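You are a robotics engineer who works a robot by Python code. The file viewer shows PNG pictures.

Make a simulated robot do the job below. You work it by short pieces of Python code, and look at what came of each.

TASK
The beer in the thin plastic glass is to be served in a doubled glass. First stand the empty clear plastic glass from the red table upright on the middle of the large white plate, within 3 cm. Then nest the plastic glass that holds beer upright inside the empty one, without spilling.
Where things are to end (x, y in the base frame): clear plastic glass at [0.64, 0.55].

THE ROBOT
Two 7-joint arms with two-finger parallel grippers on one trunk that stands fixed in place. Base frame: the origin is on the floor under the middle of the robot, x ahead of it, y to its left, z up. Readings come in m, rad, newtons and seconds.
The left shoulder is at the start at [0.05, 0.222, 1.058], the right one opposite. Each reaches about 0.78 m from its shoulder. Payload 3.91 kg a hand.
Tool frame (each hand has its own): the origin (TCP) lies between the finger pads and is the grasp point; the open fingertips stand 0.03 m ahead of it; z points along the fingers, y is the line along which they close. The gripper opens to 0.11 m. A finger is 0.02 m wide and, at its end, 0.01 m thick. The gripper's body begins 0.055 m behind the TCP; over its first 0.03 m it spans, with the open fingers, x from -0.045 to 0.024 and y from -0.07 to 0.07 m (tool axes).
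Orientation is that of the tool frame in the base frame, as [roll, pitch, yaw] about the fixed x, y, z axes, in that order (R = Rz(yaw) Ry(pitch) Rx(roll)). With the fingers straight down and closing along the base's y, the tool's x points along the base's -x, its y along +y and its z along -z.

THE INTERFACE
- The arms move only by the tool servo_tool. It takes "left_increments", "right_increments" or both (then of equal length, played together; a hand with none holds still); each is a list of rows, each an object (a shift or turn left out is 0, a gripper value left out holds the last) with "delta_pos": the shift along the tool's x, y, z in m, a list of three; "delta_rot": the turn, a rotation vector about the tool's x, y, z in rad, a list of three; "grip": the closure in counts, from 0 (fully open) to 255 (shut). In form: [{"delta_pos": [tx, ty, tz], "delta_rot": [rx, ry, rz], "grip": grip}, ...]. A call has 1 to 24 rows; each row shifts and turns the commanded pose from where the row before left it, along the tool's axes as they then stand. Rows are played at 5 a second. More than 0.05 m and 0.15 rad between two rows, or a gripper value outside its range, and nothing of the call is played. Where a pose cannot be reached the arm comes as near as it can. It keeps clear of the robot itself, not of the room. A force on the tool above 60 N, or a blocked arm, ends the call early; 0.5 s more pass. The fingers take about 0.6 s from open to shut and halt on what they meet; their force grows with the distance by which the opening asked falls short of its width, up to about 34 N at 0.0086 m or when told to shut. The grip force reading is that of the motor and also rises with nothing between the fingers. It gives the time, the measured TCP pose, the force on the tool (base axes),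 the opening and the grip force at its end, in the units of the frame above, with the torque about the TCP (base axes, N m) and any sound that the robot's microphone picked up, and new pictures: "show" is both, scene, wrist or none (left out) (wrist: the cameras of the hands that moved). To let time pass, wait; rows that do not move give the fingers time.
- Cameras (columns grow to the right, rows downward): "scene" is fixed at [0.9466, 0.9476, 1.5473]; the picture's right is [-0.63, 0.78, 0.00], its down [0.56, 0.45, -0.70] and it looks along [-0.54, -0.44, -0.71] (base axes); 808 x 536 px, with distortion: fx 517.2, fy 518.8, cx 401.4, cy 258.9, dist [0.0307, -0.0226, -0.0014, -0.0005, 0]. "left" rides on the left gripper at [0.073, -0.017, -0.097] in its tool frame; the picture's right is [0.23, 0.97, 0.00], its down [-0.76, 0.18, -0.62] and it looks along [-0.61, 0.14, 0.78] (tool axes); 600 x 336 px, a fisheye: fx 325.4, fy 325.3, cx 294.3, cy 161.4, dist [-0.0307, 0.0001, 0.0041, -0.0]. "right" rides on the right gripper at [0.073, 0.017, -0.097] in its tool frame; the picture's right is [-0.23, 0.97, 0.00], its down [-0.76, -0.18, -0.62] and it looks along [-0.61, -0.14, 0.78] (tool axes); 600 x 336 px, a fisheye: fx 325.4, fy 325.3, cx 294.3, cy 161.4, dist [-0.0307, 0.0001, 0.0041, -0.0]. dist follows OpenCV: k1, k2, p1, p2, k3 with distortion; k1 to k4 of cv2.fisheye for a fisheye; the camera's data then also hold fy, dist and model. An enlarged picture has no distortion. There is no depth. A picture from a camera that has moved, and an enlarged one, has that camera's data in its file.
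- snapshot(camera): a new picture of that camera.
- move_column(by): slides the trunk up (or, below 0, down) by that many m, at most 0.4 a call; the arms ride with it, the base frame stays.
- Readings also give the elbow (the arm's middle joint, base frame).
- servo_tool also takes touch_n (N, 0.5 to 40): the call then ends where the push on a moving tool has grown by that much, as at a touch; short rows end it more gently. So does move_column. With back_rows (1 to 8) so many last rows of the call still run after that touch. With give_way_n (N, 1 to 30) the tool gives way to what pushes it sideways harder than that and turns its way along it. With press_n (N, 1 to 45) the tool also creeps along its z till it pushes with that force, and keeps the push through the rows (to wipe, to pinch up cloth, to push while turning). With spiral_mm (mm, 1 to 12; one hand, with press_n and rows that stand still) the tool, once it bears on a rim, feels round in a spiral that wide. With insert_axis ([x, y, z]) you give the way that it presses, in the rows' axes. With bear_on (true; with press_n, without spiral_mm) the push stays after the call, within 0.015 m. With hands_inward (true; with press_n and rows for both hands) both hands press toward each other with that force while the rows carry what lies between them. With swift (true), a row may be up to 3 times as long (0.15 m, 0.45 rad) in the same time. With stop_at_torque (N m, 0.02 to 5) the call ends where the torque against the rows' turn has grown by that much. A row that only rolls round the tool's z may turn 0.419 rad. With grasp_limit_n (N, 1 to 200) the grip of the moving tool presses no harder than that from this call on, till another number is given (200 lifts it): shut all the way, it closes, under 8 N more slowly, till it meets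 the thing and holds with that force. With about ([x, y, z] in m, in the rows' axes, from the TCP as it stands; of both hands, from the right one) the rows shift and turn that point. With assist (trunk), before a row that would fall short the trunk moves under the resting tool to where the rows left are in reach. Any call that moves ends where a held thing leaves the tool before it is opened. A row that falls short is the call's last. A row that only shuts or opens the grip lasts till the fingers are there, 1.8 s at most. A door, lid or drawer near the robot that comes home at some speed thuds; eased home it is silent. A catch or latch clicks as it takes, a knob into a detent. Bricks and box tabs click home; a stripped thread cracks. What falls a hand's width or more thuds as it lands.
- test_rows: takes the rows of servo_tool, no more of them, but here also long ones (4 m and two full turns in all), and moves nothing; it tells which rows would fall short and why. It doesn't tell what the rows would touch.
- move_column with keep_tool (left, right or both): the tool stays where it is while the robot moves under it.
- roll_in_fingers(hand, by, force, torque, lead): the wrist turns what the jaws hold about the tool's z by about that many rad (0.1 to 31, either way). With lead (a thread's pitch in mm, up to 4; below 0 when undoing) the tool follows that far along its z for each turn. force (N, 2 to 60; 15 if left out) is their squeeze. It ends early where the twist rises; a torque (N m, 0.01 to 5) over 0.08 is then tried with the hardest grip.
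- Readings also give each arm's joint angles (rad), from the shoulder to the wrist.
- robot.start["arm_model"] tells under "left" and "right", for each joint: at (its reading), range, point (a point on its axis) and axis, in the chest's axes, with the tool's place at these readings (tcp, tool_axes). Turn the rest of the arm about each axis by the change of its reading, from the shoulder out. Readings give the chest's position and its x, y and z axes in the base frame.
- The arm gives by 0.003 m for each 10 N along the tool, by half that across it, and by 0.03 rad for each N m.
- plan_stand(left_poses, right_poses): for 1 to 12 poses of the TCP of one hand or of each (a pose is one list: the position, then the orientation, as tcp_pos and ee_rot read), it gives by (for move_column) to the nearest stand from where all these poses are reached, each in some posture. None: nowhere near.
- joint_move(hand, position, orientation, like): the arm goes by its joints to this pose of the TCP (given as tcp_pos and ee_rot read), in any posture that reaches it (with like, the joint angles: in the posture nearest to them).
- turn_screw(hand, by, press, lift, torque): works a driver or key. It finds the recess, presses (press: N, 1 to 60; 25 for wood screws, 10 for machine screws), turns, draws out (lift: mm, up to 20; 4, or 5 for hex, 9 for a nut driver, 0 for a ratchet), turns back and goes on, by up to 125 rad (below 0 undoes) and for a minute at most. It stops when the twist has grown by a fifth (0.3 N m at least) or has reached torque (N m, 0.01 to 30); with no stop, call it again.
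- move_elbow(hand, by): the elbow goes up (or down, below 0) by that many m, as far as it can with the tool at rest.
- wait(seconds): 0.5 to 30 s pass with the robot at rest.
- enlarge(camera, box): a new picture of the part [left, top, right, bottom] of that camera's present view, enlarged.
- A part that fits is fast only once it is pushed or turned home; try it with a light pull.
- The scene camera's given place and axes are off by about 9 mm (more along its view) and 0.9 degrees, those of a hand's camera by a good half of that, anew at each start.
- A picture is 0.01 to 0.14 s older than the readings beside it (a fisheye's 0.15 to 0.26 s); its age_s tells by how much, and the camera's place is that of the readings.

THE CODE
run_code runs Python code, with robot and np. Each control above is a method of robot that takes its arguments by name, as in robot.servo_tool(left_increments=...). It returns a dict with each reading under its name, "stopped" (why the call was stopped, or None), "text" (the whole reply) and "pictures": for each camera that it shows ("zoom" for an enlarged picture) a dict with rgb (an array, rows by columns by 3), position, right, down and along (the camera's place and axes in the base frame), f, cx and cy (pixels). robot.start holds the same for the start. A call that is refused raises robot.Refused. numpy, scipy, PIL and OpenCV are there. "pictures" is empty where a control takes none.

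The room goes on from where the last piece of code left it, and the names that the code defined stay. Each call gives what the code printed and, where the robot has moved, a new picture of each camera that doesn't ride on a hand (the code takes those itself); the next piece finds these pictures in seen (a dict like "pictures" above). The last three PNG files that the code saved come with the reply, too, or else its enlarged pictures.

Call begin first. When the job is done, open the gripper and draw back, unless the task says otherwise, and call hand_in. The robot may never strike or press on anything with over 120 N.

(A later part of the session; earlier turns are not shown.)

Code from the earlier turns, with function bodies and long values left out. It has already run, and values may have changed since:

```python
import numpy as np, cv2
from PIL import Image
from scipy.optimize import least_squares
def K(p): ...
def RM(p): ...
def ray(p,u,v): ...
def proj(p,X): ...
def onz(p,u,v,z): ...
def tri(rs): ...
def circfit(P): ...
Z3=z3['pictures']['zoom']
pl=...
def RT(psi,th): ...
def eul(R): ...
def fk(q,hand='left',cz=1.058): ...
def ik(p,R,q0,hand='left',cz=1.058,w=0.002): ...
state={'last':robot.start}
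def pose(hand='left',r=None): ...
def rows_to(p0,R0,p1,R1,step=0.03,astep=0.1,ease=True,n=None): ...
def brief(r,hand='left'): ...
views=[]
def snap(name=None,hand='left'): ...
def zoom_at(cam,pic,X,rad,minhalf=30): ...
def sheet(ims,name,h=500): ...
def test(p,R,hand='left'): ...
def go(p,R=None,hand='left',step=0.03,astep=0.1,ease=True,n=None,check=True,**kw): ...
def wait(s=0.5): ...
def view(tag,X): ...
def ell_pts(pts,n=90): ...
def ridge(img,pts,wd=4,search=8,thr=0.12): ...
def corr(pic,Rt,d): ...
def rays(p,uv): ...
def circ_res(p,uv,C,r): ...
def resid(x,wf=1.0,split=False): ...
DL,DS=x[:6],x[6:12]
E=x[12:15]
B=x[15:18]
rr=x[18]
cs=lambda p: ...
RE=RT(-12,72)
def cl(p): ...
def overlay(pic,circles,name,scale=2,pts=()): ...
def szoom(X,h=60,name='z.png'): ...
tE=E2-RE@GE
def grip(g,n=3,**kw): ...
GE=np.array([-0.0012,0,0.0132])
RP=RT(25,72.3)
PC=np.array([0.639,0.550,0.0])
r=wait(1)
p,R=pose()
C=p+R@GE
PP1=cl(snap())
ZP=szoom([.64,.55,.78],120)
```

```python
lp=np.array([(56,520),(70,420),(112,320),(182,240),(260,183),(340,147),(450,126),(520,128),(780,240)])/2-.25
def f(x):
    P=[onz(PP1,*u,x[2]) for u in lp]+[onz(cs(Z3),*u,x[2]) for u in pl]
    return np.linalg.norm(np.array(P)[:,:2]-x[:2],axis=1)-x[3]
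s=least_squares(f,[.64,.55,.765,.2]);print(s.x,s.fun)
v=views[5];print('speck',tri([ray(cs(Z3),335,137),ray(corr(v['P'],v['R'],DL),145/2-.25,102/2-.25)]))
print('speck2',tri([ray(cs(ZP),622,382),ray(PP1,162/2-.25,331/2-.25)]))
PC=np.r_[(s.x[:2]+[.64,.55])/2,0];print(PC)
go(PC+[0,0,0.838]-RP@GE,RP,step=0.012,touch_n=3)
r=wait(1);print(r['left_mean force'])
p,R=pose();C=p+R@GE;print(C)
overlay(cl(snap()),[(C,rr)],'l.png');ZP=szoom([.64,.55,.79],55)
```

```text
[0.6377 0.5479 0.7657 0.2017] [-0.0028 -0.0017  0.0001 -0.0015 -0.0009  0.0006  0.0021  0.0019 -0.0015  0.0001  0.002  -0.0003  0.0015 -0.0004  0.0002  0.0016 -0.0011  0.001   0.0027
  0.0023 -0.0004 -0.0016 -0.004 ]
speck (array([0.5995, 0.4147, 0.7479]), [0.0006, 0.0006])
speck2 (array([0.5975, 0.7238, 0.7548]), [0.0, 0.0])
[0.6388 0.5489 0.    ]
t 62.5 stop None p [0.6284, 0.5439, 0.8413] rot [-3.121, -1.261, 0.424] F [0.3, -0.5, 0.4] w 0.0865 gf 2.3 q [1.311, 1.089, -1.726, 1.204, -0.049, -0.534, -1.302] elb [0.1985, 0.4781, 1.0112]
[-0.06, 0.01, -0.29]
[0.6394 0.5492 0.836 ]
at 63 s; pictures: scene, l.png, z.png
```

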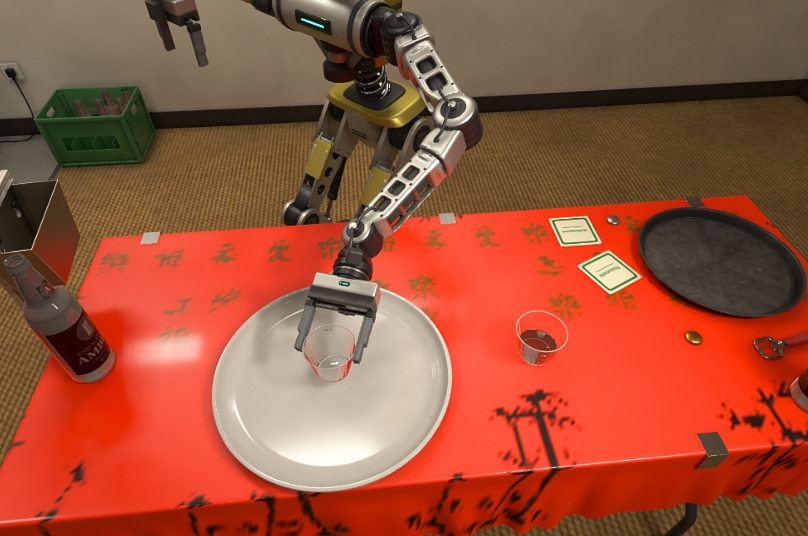

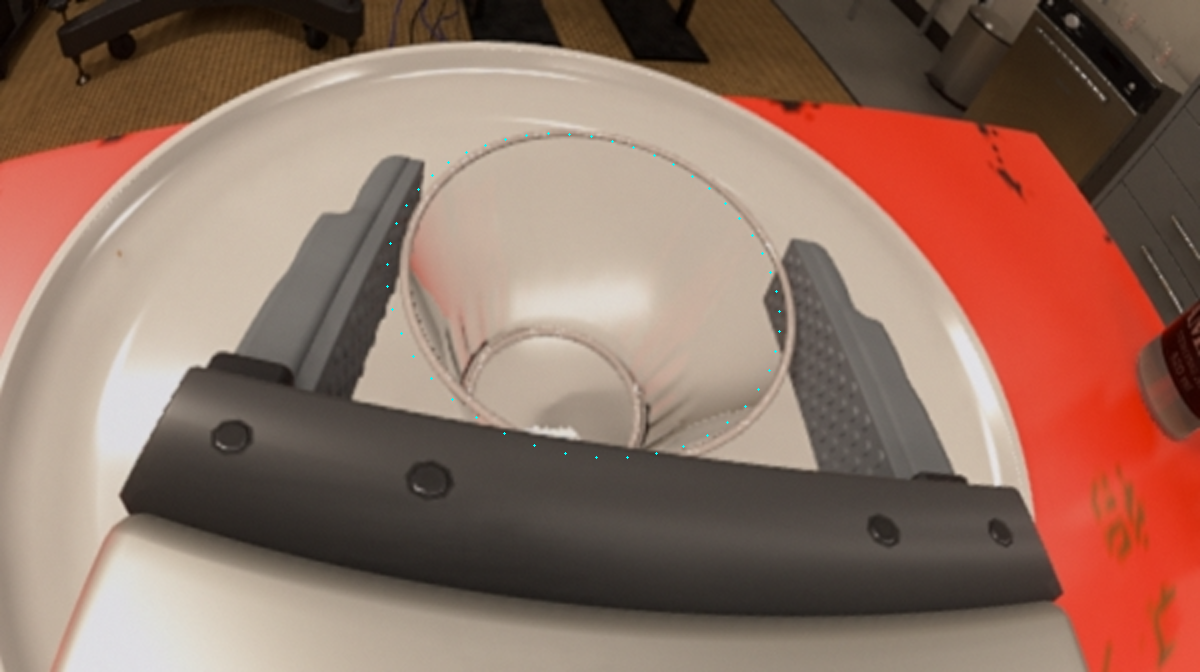

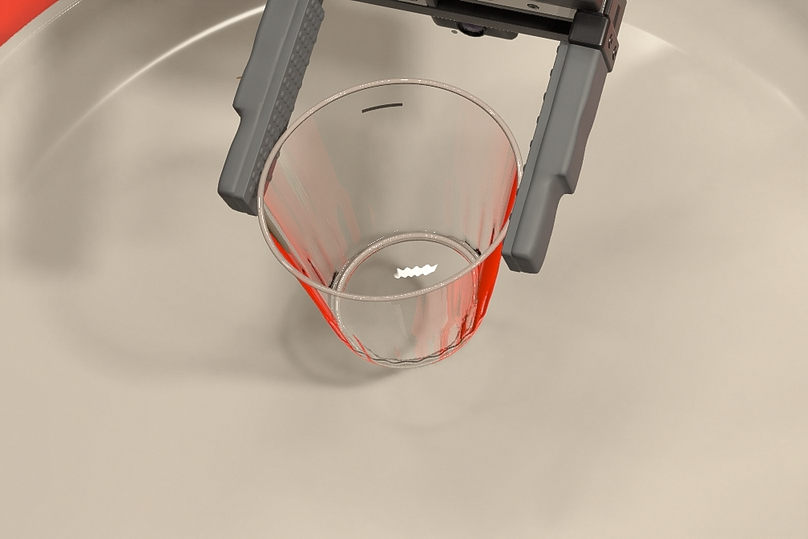

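```python
def snap(name=None,hand='left'):
    s=robot.snapshot(camera=hand);p=s['pictures'][hand]
    if hand+'_tcp_pos' in s: state['last']=s
    if name: Image.fromarray(cv2.resize(p['rgb'],None,fx=2,fy=2,interpolation=cv2.INTER_CUBIC)).save(name)
    return p
for i in range(3):
    s_=robot.snapshot(camera='left');print(s_.get('left_tcp_pos'),s_['pictures']['left']['position'])
def shift(d,hold=4,**kw):
    p,R=pose();r=robot.servo_tool(left_increments=[{'delta_pos':(R.T@np.array(d)).tolist()}]+[{'delta_pos':[0,0,0]}]*hold,**kw);state['last']=r
    p,R=pose();print('rimC',p+R@GE,'rot',r['left_ee_rot'],'meanF',r.get('left_mean force'),'T',r['left_torque'],'w',r['left_width'],r['left_grasp_force'],r['stopped']);return r
go(PC+[0,0,0.821]-RP@GE,RP,step=0.005,touch_n=2.5)
for i in range(7):
    r=shift([0,0,-0.0013])
    if r['left_mean force'][2]>0.8: break
P=cl(snap());p,R=pose();C=p+R@GE
overlay(P,[(C,rr)],'l.png');ZP=szoom([.64,.55,.79],55)
```

```text
None [0.5582 0.5264 0.9406]
None [0.5582 0.5264 0.9406]
None [0.5582 0.5264 0.9406]
t 64.8 stop None p [0.6268, 0.5432, 0.8261] rot [3.135, -1.265, 0.441] F [-0.4, -0.5, -0.2] w 0.0865 gf 3.0 q [1.258, 1.075, -1.702, 1.175, -0.124, -0.515, -1.229] elb [0.2009, 0.4782, 1.0013]
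rimC [0.6379 0.548  0.8205] rot [3.133, -1.265, 0.441] meanF [0.03, 0.04, -0.2] T [0.01, 0.0, 0.0] w 0.0865 2.8 None
rimC [0.6379 0.5475 0.8191] rot [3.133, -1.265, 0.441] meanF [-0.17, 0.0, 0.03] T [0.01, 0.01, 0.0] w 0.0865 2.9 None
rimC [0.6382 0.5478 0.8184] rot [3.133, -1.265, 0.441] meanF [-0.06, -0.1, -0.45] T [0.01, 0.02, 0.01] w 0.0865 2.9 None
rimC [0.639  0.5491 0.8162] rot [3.133, -1.265, 0.441] meanF [0.08, 0.0, 0.04] T [-0.03, 0.01, -0.01] w 0.0865 2.8 None
rimC [0.6396 0.5484 0.8156] rot [3.133, -1.265, 0.441] meanF [-0.05, -0.36, -0.1] T [-0.01, 0.03, -0.02] w 0.0865 3.1 None
rimC [0.6386 0.548  0.8151] rot [3.133, -1.265, 0.441] meanF [0.19, 0.34, -0.48] T [0.01, -0.01, 0.0] w 0.0865 2.4 None
rimC [0.6382 0.55   0.8115] rot [3.133, -1.265, 0.441] meanF [-0.3, 0.09, -0.18] T [0.01, 0.0, 0.0] w 0.0865 2.1 None
at 73 s; pictures: scene, l.png, z.png
```

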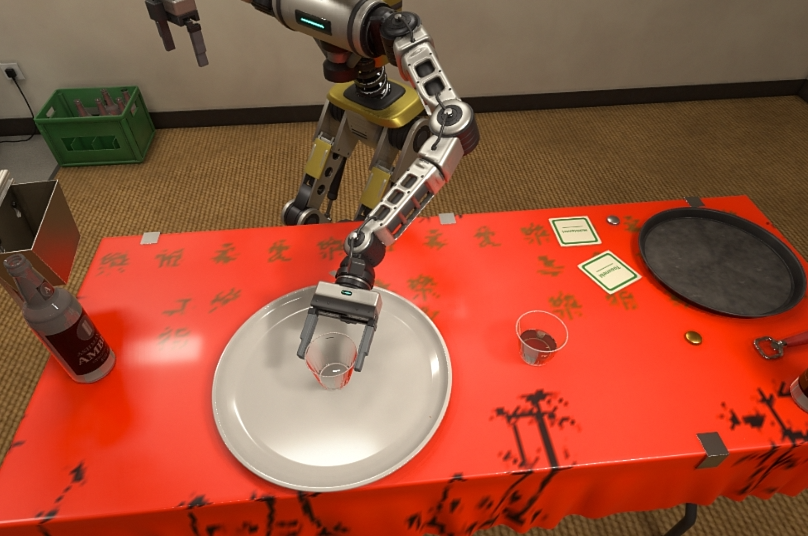

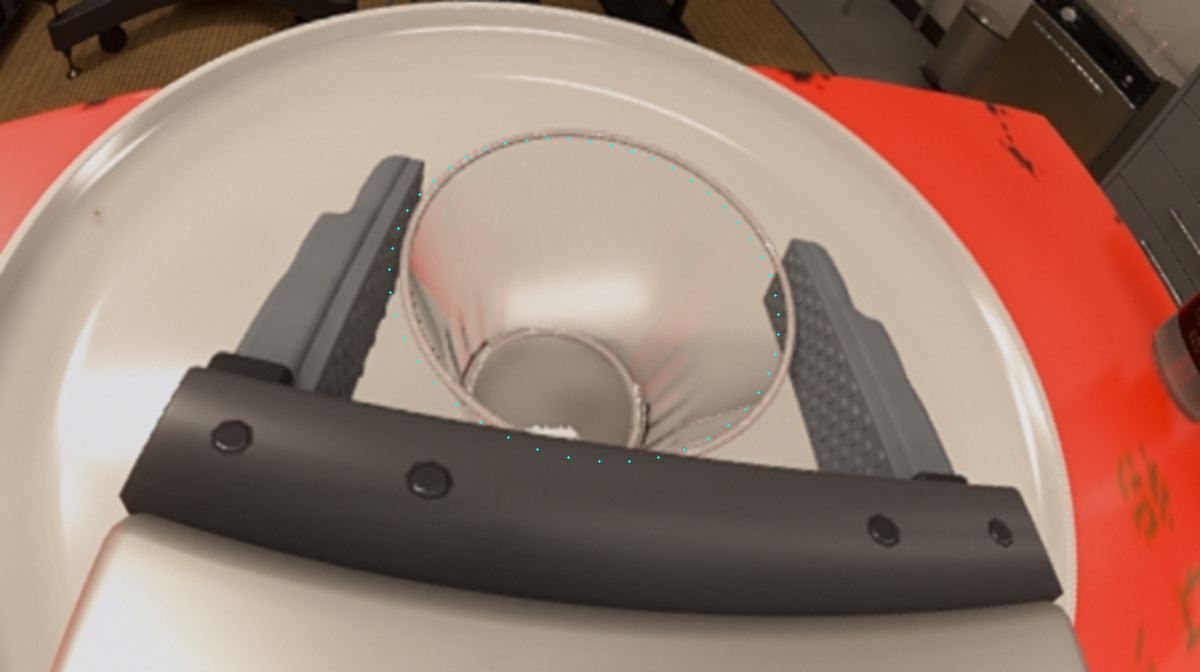

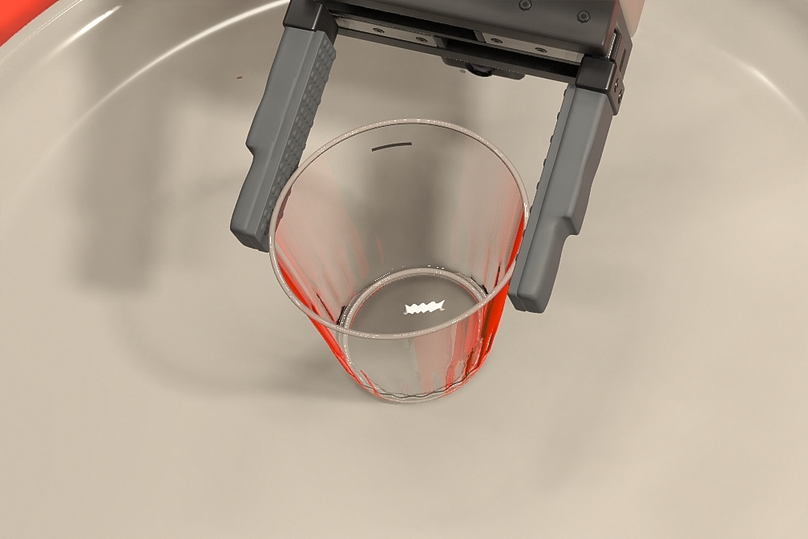

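```python
for i in range(5):
    r=shift([0,0,-0.001],hold=5)
    if r['left_mean force'][2]>0.7: break
P=cl(snap());p,R=pose();C=p+R@GE
overlay(P,[(C,rr)],'l.png');ZP=szoom([.64,.55,.79],55)
```

```text
rimC [0.639  0.5479 0.8118] rot [3.135, -1.265, 0.441] meanF [0.09, -0.32, -0.3] T [0.05, -0.03, -0.02] w 0.0865 2.5 None
rimC [0.639  0.5478 0.8117] rot [3.138, -1.267, 0.438] meanF [0.29, 0.38, 2.25] T [0.06, -0.03, -0.01] w 0.0865 2.6 None
at 75 s; pictures: scene, l.png, z.png
```

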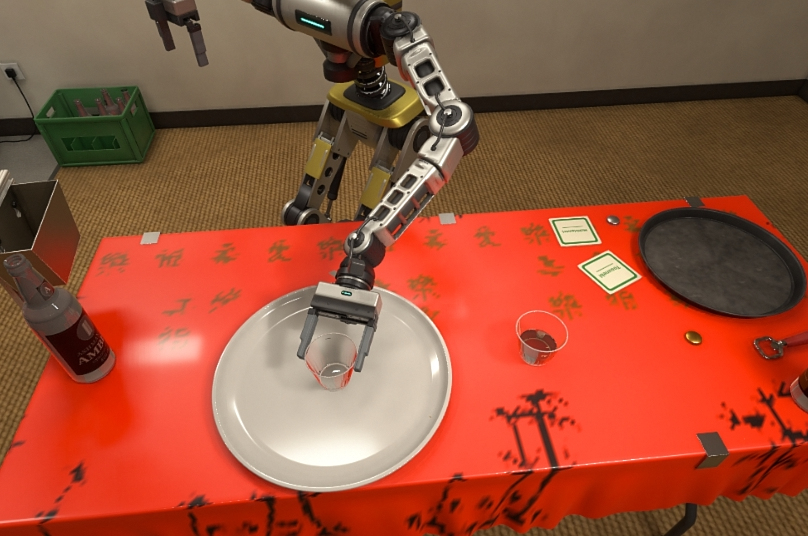

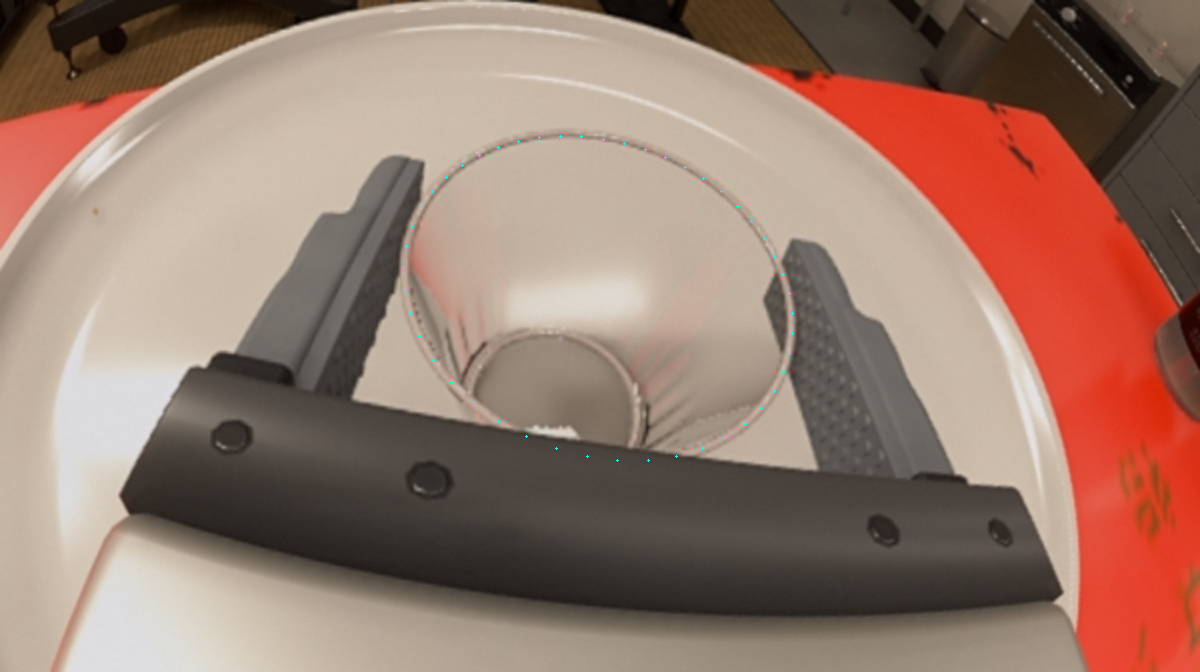

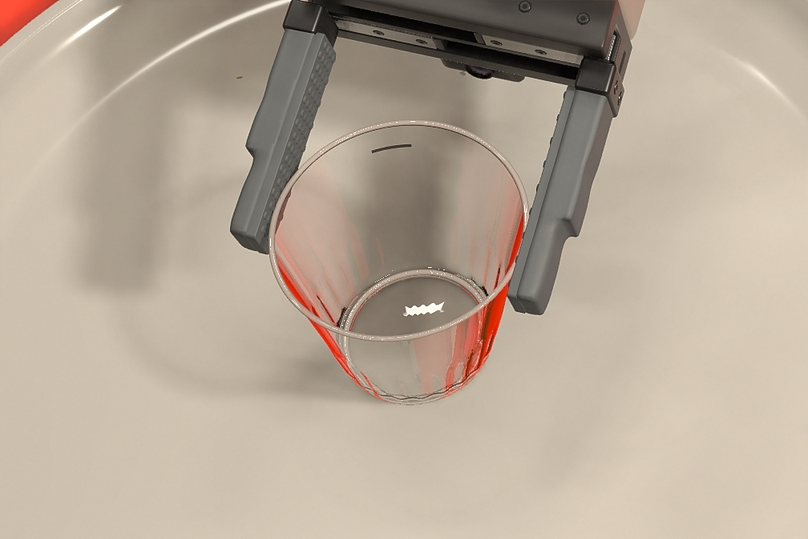

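```python
shift([0,0,0.0003],hold=2)
r=robot.servo_tool(left_increments=[{'grip':g} for g in (50,40,30,20,10,0,0)]);state['last']=r;brief(r)
ZO=szoom([.64,.55,.79],55,None)
O=np.array([0.6388,0.5484,0.8113])
Pn=snap();Zn=robot.enlarge(camera='left',box=[190,40,410,260])['pictures']['zoom'];On=dict(P=Pn,Z=Zn,R=pose()[1],p=pose()[0])
p,R=pose();go(p+[0,0,0.06],RP,step=0.012)
go(p+[-0.04,-0.02,0.08],RP,step=0.02)
wait(0.5);P=snap();Z=zoom_at('left',P,O,0.058);Of=dict(P=P,Z=Z,R=pose()[1],p=pose()[0])
ZO=szoom([.64,.55,.79],45,None)
overlay(cl(Z),[(O,rr)],'l.png',1);overlay(cs(ZO),[(O,rr)],'z.png',1);overlay(corr(Zn,On['R'],DL),[(O,rr)],'n.png',1);
```

```text
rimC [0.639  0.5478 0.8116] rot [3.138, -1.267, 0.438] meanF [0.63, 0.19, 2.42] T [0.04, -0.02, 0.01] w 0.0865 2.2 None
t 77.4 stop None p [0.6266, 0.542, 0.8167] rot [3.138, -1.26, 0.433] F [-0.2, 0.8, -0.4] w 0.1102 gf 0.0 q [1.23, 1.061, -1.691, 1.152, -0.154, -0.508, -1.199] elb [0.1992, 0.4726, 0.9997]
t 79.4 stop None p [0.6279, 0.5438, 0.877] rot [-3.139, -1.261, 0.44] F [0.5, 0.2, -0.1] w 0.1102 gf 0.1 q [1.433, 1.133, -1.791, 1.271, 0.08, -0.545, -1.412] elb [0.1913, 0.4828, 1.0308]
t 80.8 stop None p [0.584, 0.5208, 0.8966] rot [-3.141, -1.259, 0.432] F [0.3, 0.4, 0.1] w 0.1102 gf 0.1 q [1.473, 1.288, -1.78, 1.564, 0.096, -0.679, -1.468] elb [0.1518, 0.5024, 1.0432]
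at 81 s; pictures: scene, l.png, z.png, n.png
```

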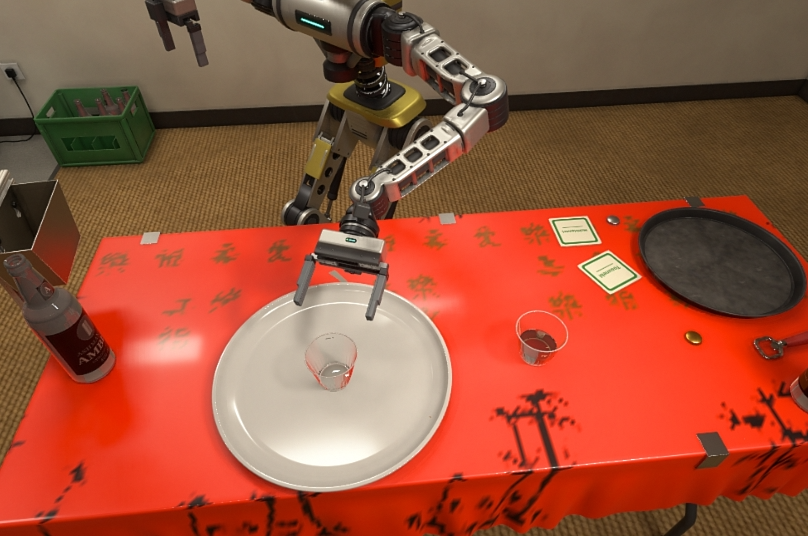

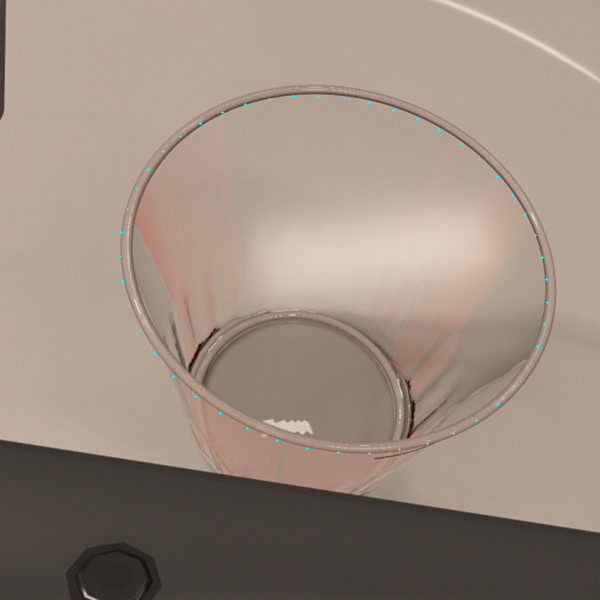

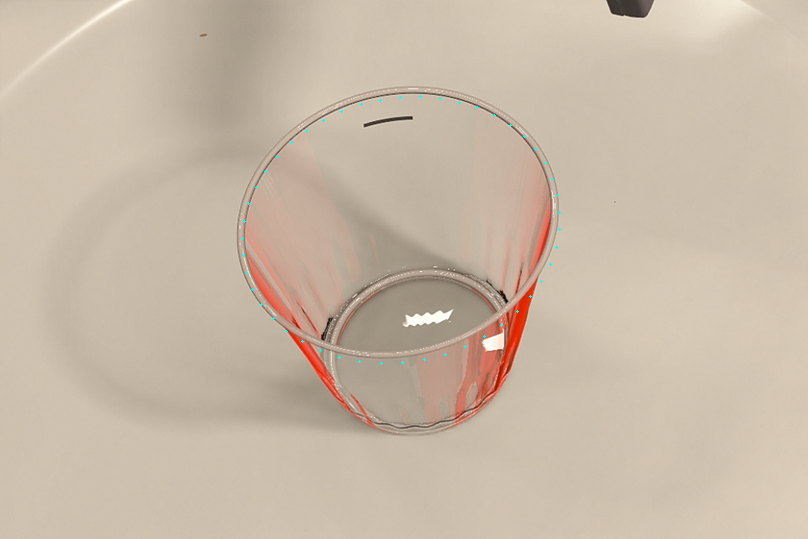

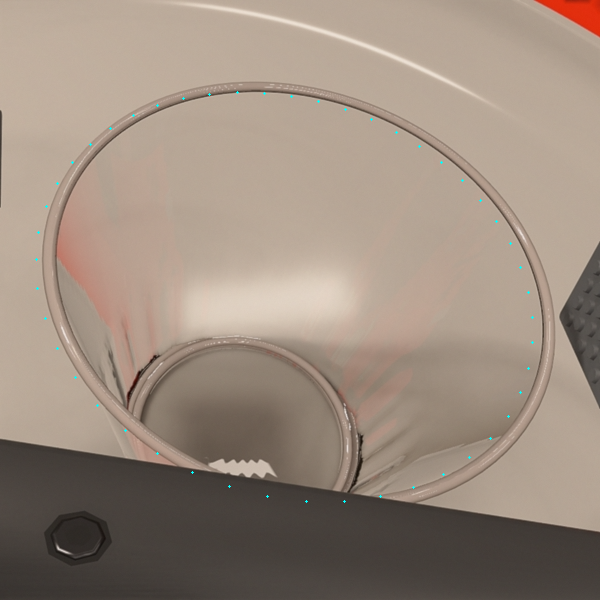

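```python
Opts_f=[(127,245),(152,165),(220,108),(315,89),(430,118),(520,200),(551,295),(520,385),(450,435),(360,448),(260,428),(170,355)]
Opts_n=[(50,260),(85,160),(165,100),(250,86),(380,113),(490,195),(547,320),(520,430),(450,488),(75,355),(140,430)]
Opts_s=[(241,235),(265,160),(330,108),(410,89),(500,112),(555,200),(535,275),(470,333),(385,355),(300,334),(255,285)]
def fO(x): return np.r_[circ_res(corr(Of['Z'],Of['R'],DL),Opts_f,x,rr),circ_res(corr(On['Z'],On['R'],DL),Opts_n,x,rr),circ_res(cs(ZO),Opts_s,x,rr)]
s=least_squares(fO,O,x_scale=.001);print(s.x,np.std(s.fun));O=s.x.copy()
RB=RT(52,77);GB=np.array([-0.0035,0,0.015])
tB=B-RB@GB
go([0.50,0.62,0.91],RT(38,75))
go(tB+[0,0,0.09],RB)
go(tB+[0,0,0.028],RB,step=0.012)
wait(0.5)
overlay(cl(snap()),[(B,rr)],'l.png');szoom(B,55);
```

```text
[0.6387 0.547  0.8137] 0.0006728100101844093
t 83.0 stop None p [0.5006, 0.6209, 0.9093] rot [3.132, -1.31, 0.671] F [0.7, 0.1, 0.7] w 0.1102 gf 0.1 q [1.426, 1.531, -1.738, 1.641, 0.019, -0.745, -1.386] elb [0.0794, 0.5206, 1.0485]
t 85.8 stop None p [0.363, 0.7793, 0.9053] rot [-3.141, -1.344, 0.909] F [-0.7, -0.2, -1.0] w 0.1102 gf 0.2 q [1.333, 1.775, -1.765, 1.428, -0.141, -0.539, -1.141] elb [0.0085, 0.5173, 1.0632]
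t 87.9 stop None p [0.3622, 0.7803, 0.8421] rot [3.14, -1.345, 0.912] F [0.8, -0.7, 0.7] w 0.1102 gf 0.0 q [1.286, 1.66, -1.944, 1.321, -0.387, -0.597, -0.754] elb [0.0381, 0.5205, 1.0511]
at 88 s; pictures: scene, l.png, z.png
```

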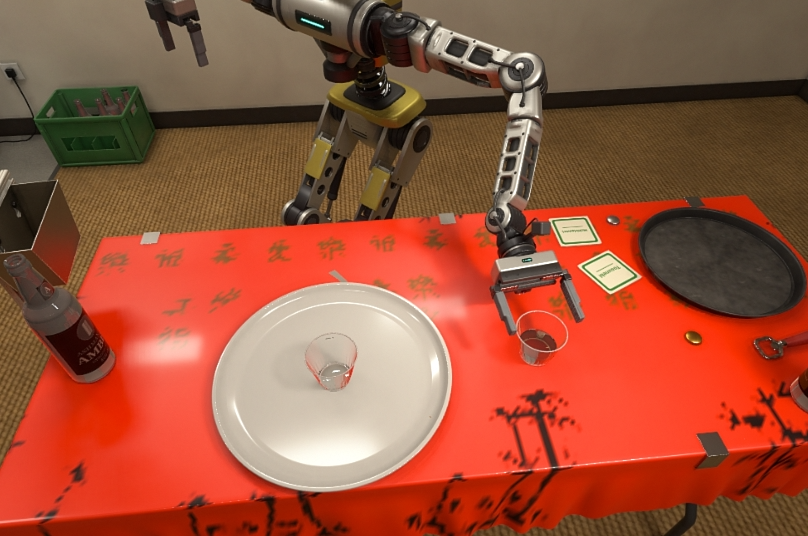

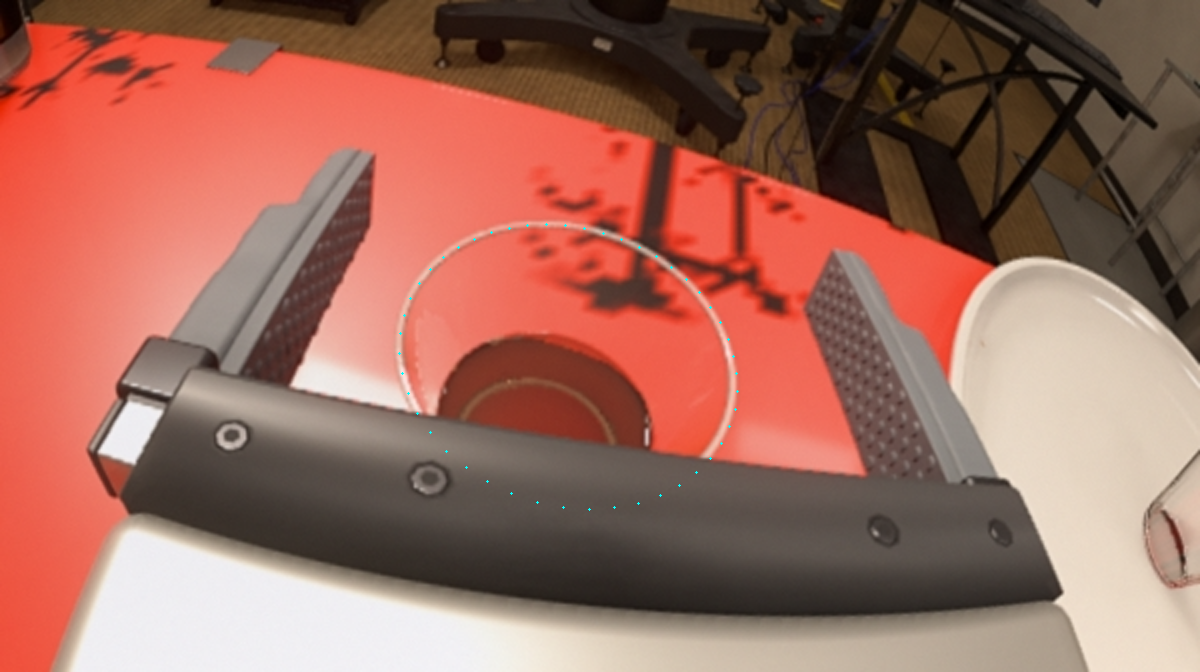

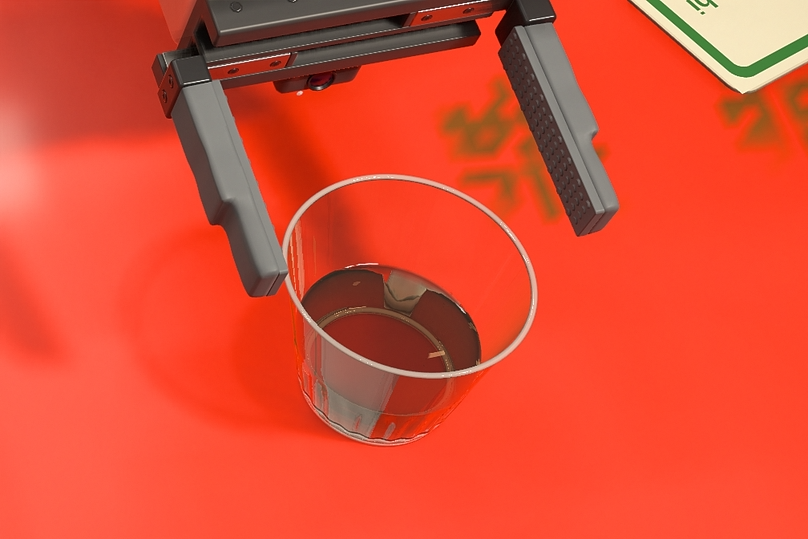

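```python
go(tB,RB,step=0.008,touch_n=4)
r=robot.servo_tool(left_increments=[{'grip':16},{'grip':32},{'grip':32},{'grip':32}],grasp_limit_n=3.5);state['last']=r;brief(r)
p,R=pose();print('rim in tool',R.T@(B-p))
Zb=robot.enlarge(camera='left',box=[180,40,430,270])['pictures']['zoom']
w=r['left_width']/2
corn=[p+R@np.array([a*.01,b*w,.03]) for a in (-1,1) for b in (-1,1)]
overlay(cl(Zb),[(B,rr)],'l.png',1.5,pts=corn);Zs=szoom(B,45,None);overlay(cs(Zs),[(B,rr)],'z.png',1.5,pts=corn);
```

```text
t 90.2 stop None p [0.3609, 0.7799, 0.8148] rot [3.138, -1.344, 0.912] F [0.4, -0.3, 0.4] w 0.1102 gf 0.0 q [1.232, 1.588, -2.005, 1.251, -0.463, -0.635, -0.586] elb [0.0576, 0.5201, 1.0419]
t 91.7 stop None p [0.3613, 0.7795, 0.8142] rot [3.134, -1.35, 0.914] F [-0.2, 0.0, -0.8] w 0.0968 gf 0.0 q [1.229, 1.588, -2.007, 1.253, -0.469, -0.642, -0.578] elb [0.0576, 0.5201, 1.0419]
rim in tool [-0.0027  0.0003  0.016 ]
at 92 s; pictures: scene, l.png, z.png
```

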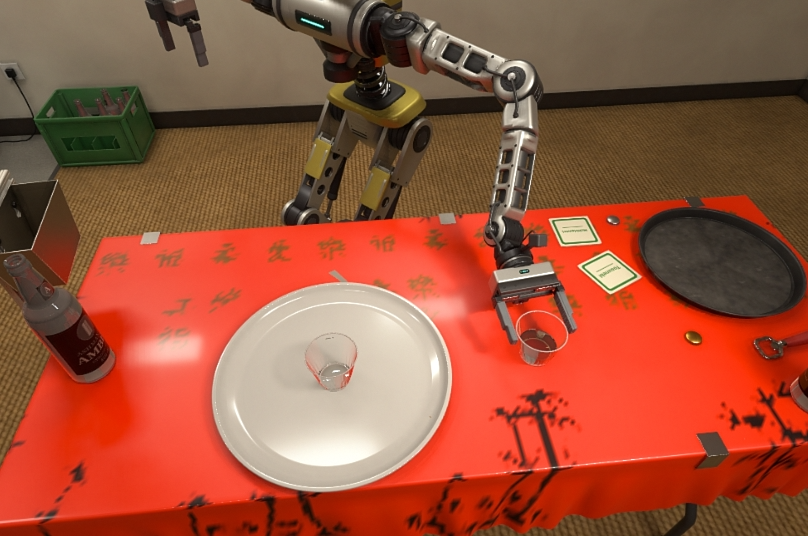

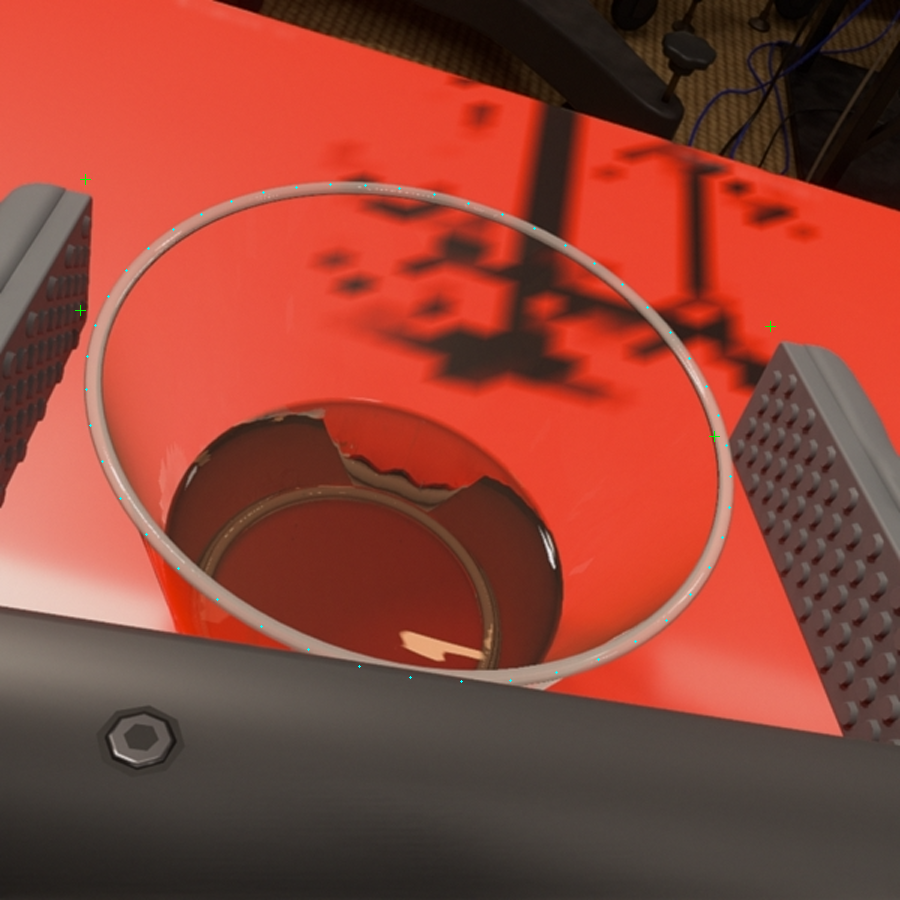

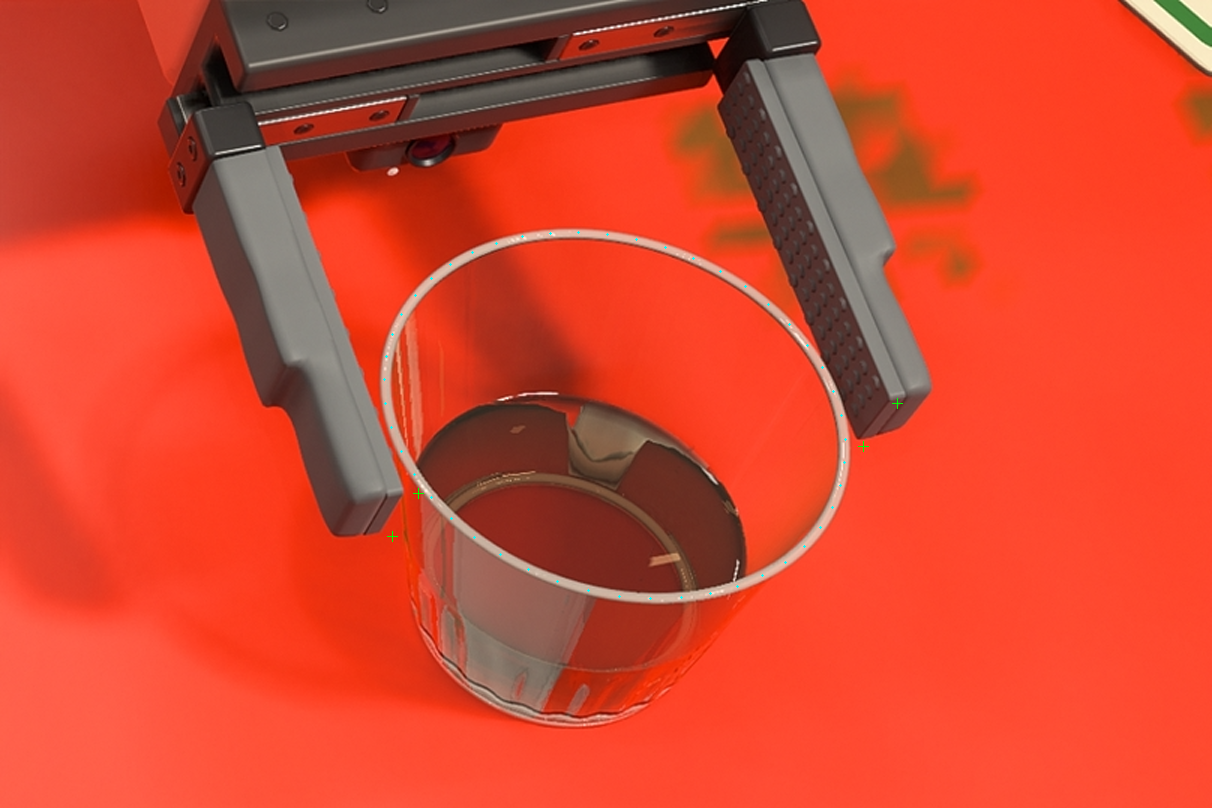

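```python
r=grip(66,5,grasp_limit_n=3.5)
box=[180,40,430,270]
A0=robot.enlarge(camera='left',box=box)['pictures']['zoom'];RA=pose()[1]
go(tB+[0,0,0.012],RB,step=0.003)
r=wait(1.5);print(r['left_mean force'],r['left_width'],r['left_grasp_force'])
A1=robot.enlarge(camera='left',box=box)['pictures']['zoom']
sheet([A0['rgb'],A1['rgb']],'l.png',600);szoom(B,45);
```

```text
t 93.5 stop None p [0.3613, 0.7795, 0.8142] rot [3.137, -1.351, 0.913] F [-0.8, 0.5, 0.0] w 0.0876 gf 2.9 q [1.229, 1.588, -2.007, 1.253, -0.469, -0.642, -0.578] elb [0.0576, 0.5201, 1.0419]
t 95.1 stop None p [0.3644, 0.779, 0.8264] rot [-3.139, -1.337, 0.906] F [-0.5, 0.1, -1.5] w 0.0876 gf 2.0 q [1.251, 1.623, -1.967, 1.283, -0.422, -0.609, -0.672] elb [0.049, 0.52, 1.0449]
[0.0, -0.13, -0.8] 0.0876 2.0
at 97 s; pictures: scene, l.png, z.png
```

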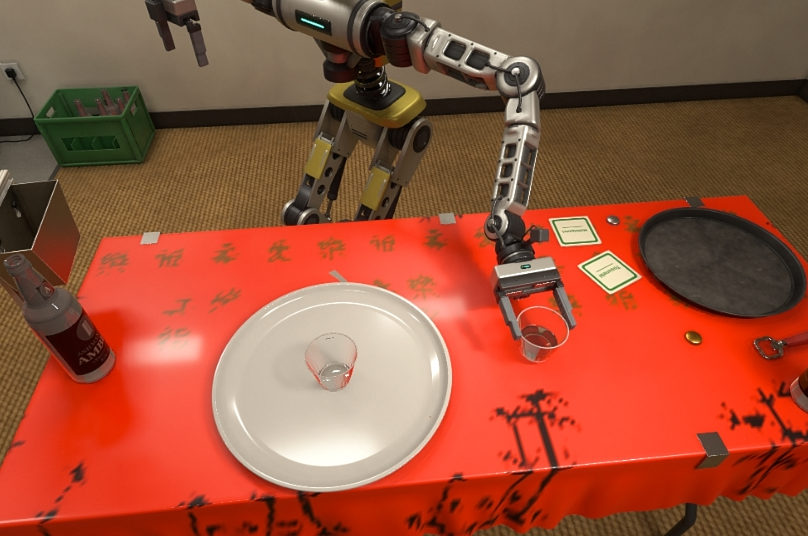

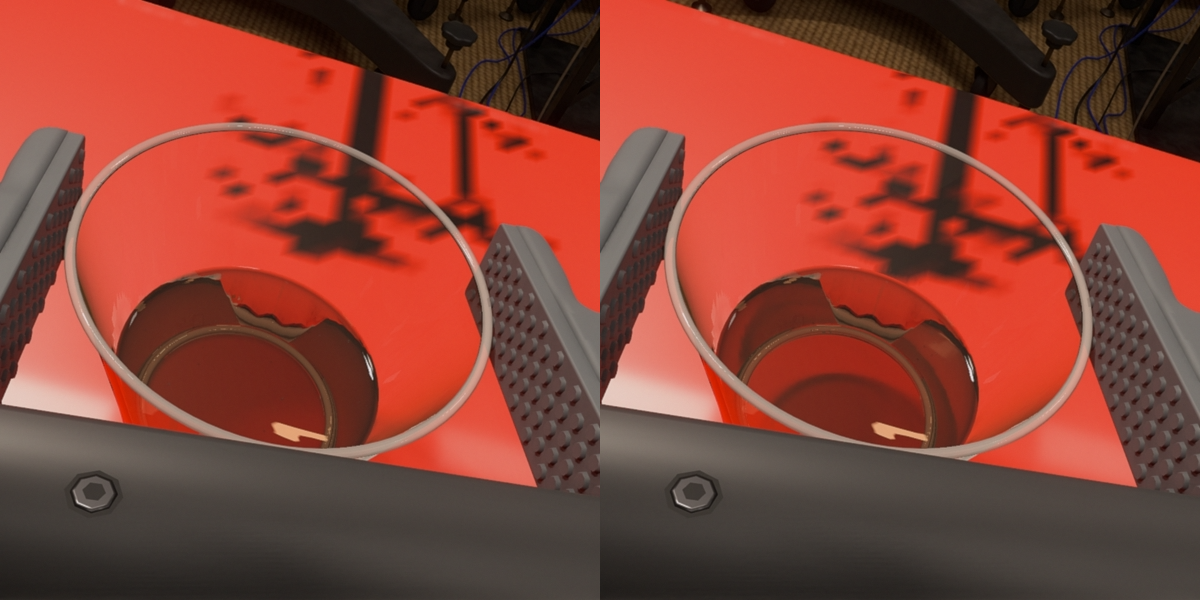

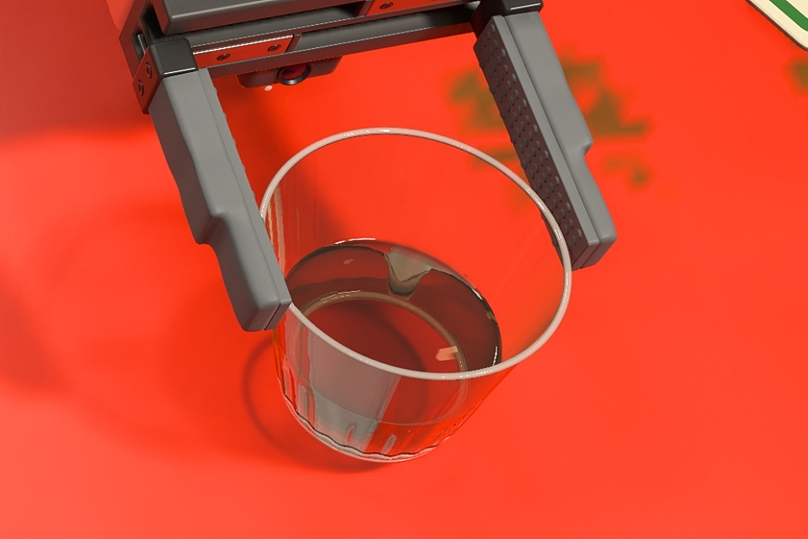

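```python
for i in range(3):
    r=wait(2);print(r['left_mean force'],r['left_width'],r['left_grasp_force'])
A2=robot.enlarge(camera='left',box=box)['pictures']['zoom']
ini=[(70,255),(100,175),(170,133),(240,125),(350,150),(440,215),(487,320),(460,400),(390,445),(200,420),(110,345)]
def inhand(A): 
    pts=ridge(A['rgb'],ini,wd=5,search=10);(c,ax,an)=cv2.fitEllipse(pts.astype(np.float32));return len(pts),np.round(c,1),np.round(ax,1)
for A in (A0,A1,A2): print(inhand(A))
```

```text
[-0.13, 0.29, -0.93] 0.0876 2.8
[0.09, -0.04, -0.77] 0.0876 2.8
[0.1, 0.03, -0.81] 0.0876 1.9
(76, array([278.4, 289.4]), array([311.3, 428.8]))
(77, array([278.5, 289.4]), array([311.2, 428.9]))
(77, array([278.5, 289.4]), array([311.2, 428.9]))
at 103 s; pictures: scene, 181_zoom.png
```

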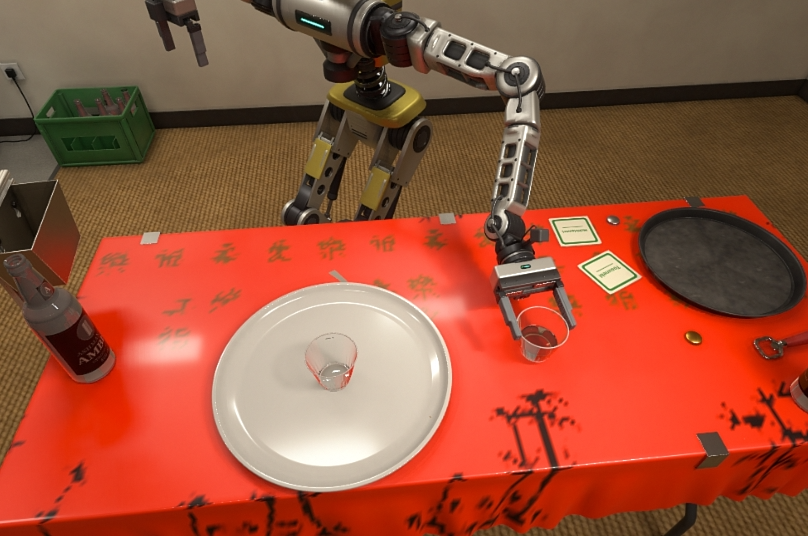

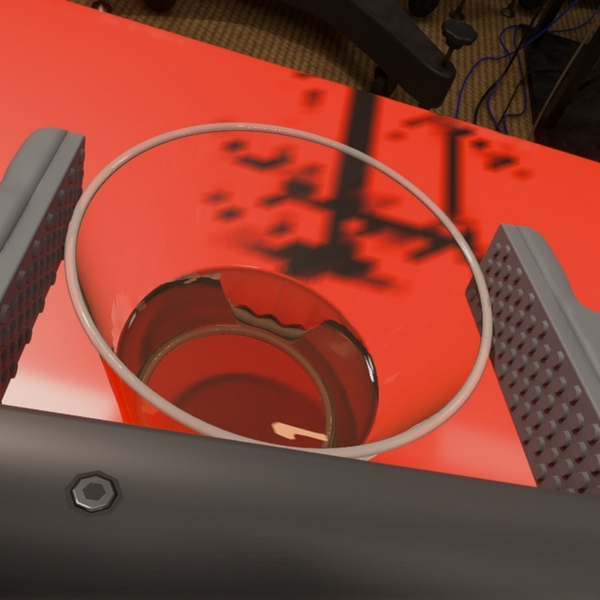

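```python
GB=np.array([-0.003,0,0.017]);TH=77.3
RB2=RT(52,TH);RN=RT(27,TH)
go(tB+[0,0,0.102],RB2,n=16)
print(inhand(robot.enlarge(camera='left',box=box)['pictures']['zoom']))
go(np.r_[O[:2],0.910]-RN@GB,RN,n=24)
r=wait(1);print(r['left_mean force'],r['left_width'],r['left_grasp_force'])
p,R=pose();C=p+R@GB;print(C)
A3=robot.enlarge(camera='left',box=box)['pictures']['zoom']
overlay(cl(A3),[(C,rr),(O,rr)],'l.png',1.5);Zs=szoom(O+[0,0,.02],60,None);overlay(cs(Zs),[(C,rr),(O,rr)],'z.png',1.5);
```

```text
t 105.9 stop None p [0.3612, 0.7809, 0.9176] rot [3.128, -1.354, 0.915] F [0.0, 0.0, -0.1] w 0.0876 gf 3.0 q [1.26, 1.792, -1.677, 1.435, -0.133, -0.518, -1.145] elb [0.0051, 0.5203, 1.0683]
(67, array([278.4, 289.5]), array([311.5, 428.5]))
t 111.0 stop None p [0.6249, 0.5392, 0.9171] rot [-3.134, -1.344, 0.47] F [-0.5, 0.1, -1.4] w 0.0876 gf 2.9 q [1.319, 1.169, -1.546, 1.356, 0.031, -0.651, -1.503] elb [0.1785, 0.4891, 1.0258]
[-0.28, -0.18, -0.67] 0.0876 2.7
[0.6382 0.548  0.91  ]
at 112 s; pictures: scene, l.png, z.png
```

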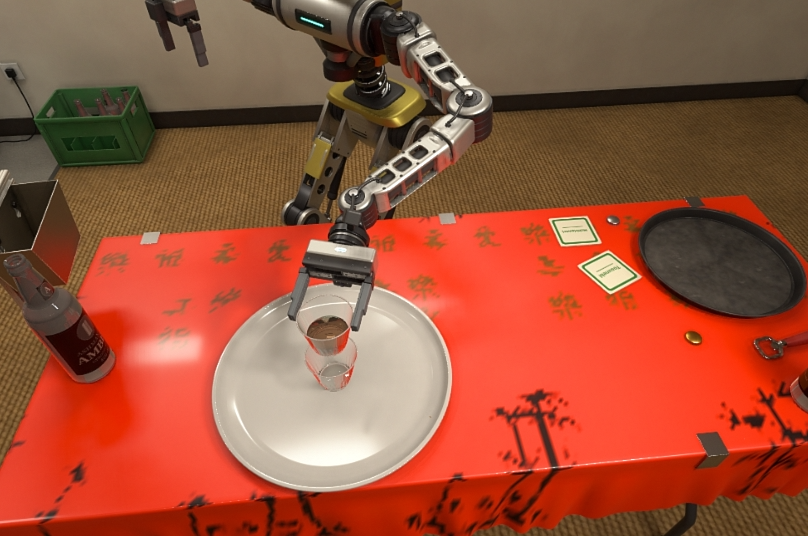

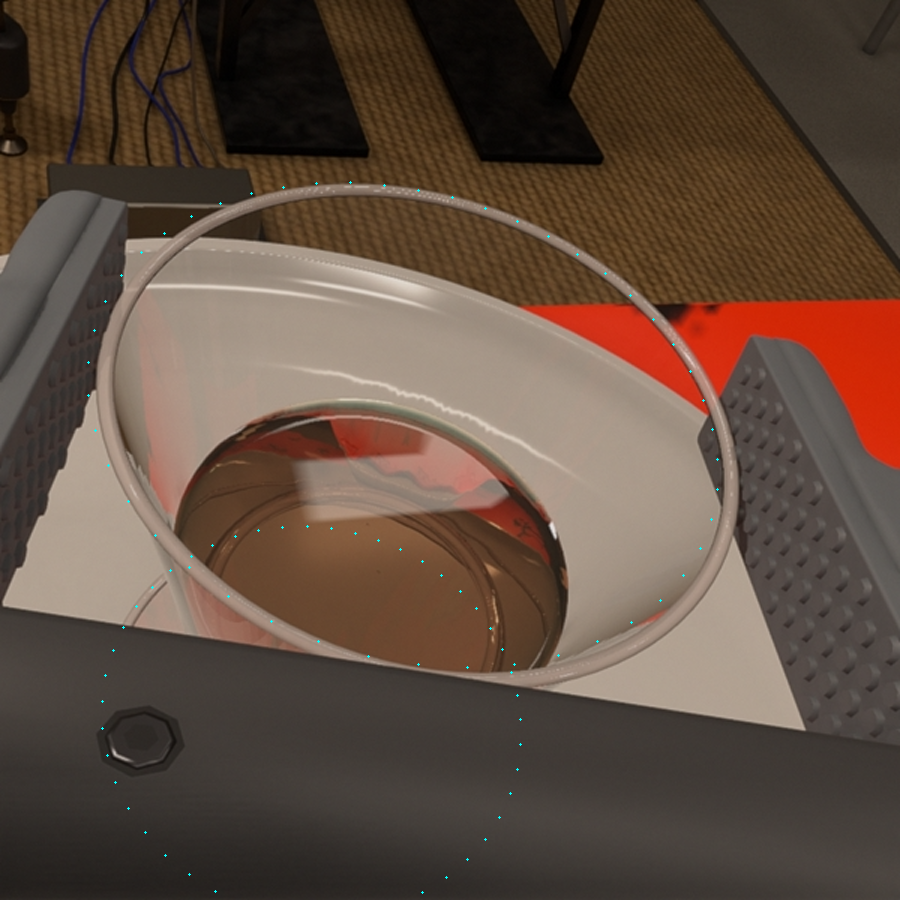

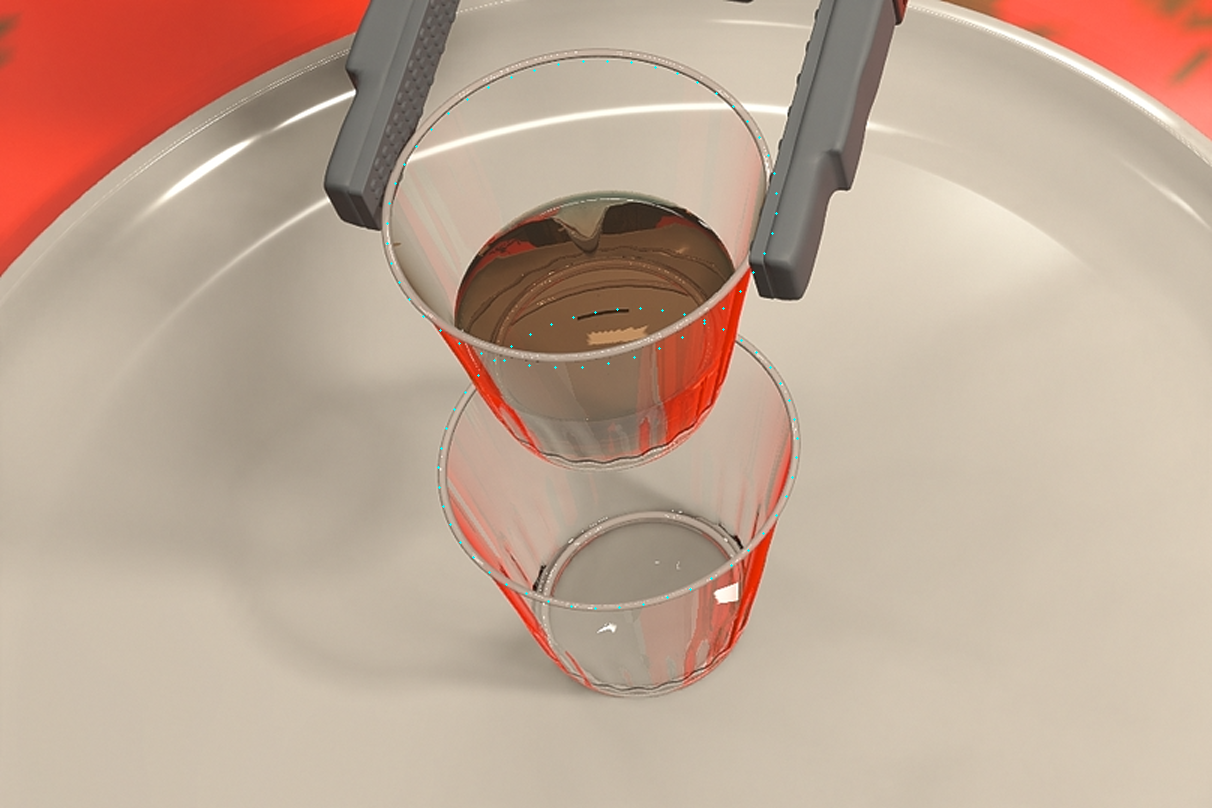

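```python
go(np.r_[O[:2],0.848]-RN@GB,RN,step=0.007,touch_n=3)
r=wait(1);print(r['left_mean force'],r['left_width'],r['left_grasp_force'])
p,R=pose();C=p+R@GB;print(C)
A3=robot.enlarge(camera='left',box=box)['pictures']['zoom']
overlay(cl(A3),[(C,rr),(O,rr)],'l.png',1.5);Zs=szoom(O+[0,0,-.005],45,None);overlay(cs(Zs),[(C,rr),(O,rr)],'z.png',1.5);
```

```text
t 115.5 stop None p [0.6239, 0.5383, 0.8549] rot [3.129, -1.352, 0.475] F [-0.2, -0.3, -1.4] w 0.0876 gf 2.2 q [1.185, 1.105, -1.557, 1.255, -0.202, -0.614, -1.244] elb [0.188, 0.4785, 0.9983]
[0.11, 0.15, -0.9] 0.0876 2.5
[0.6384 0.5453 0.8486]
at 117 s; pictures: scene, l.png, z.png
```

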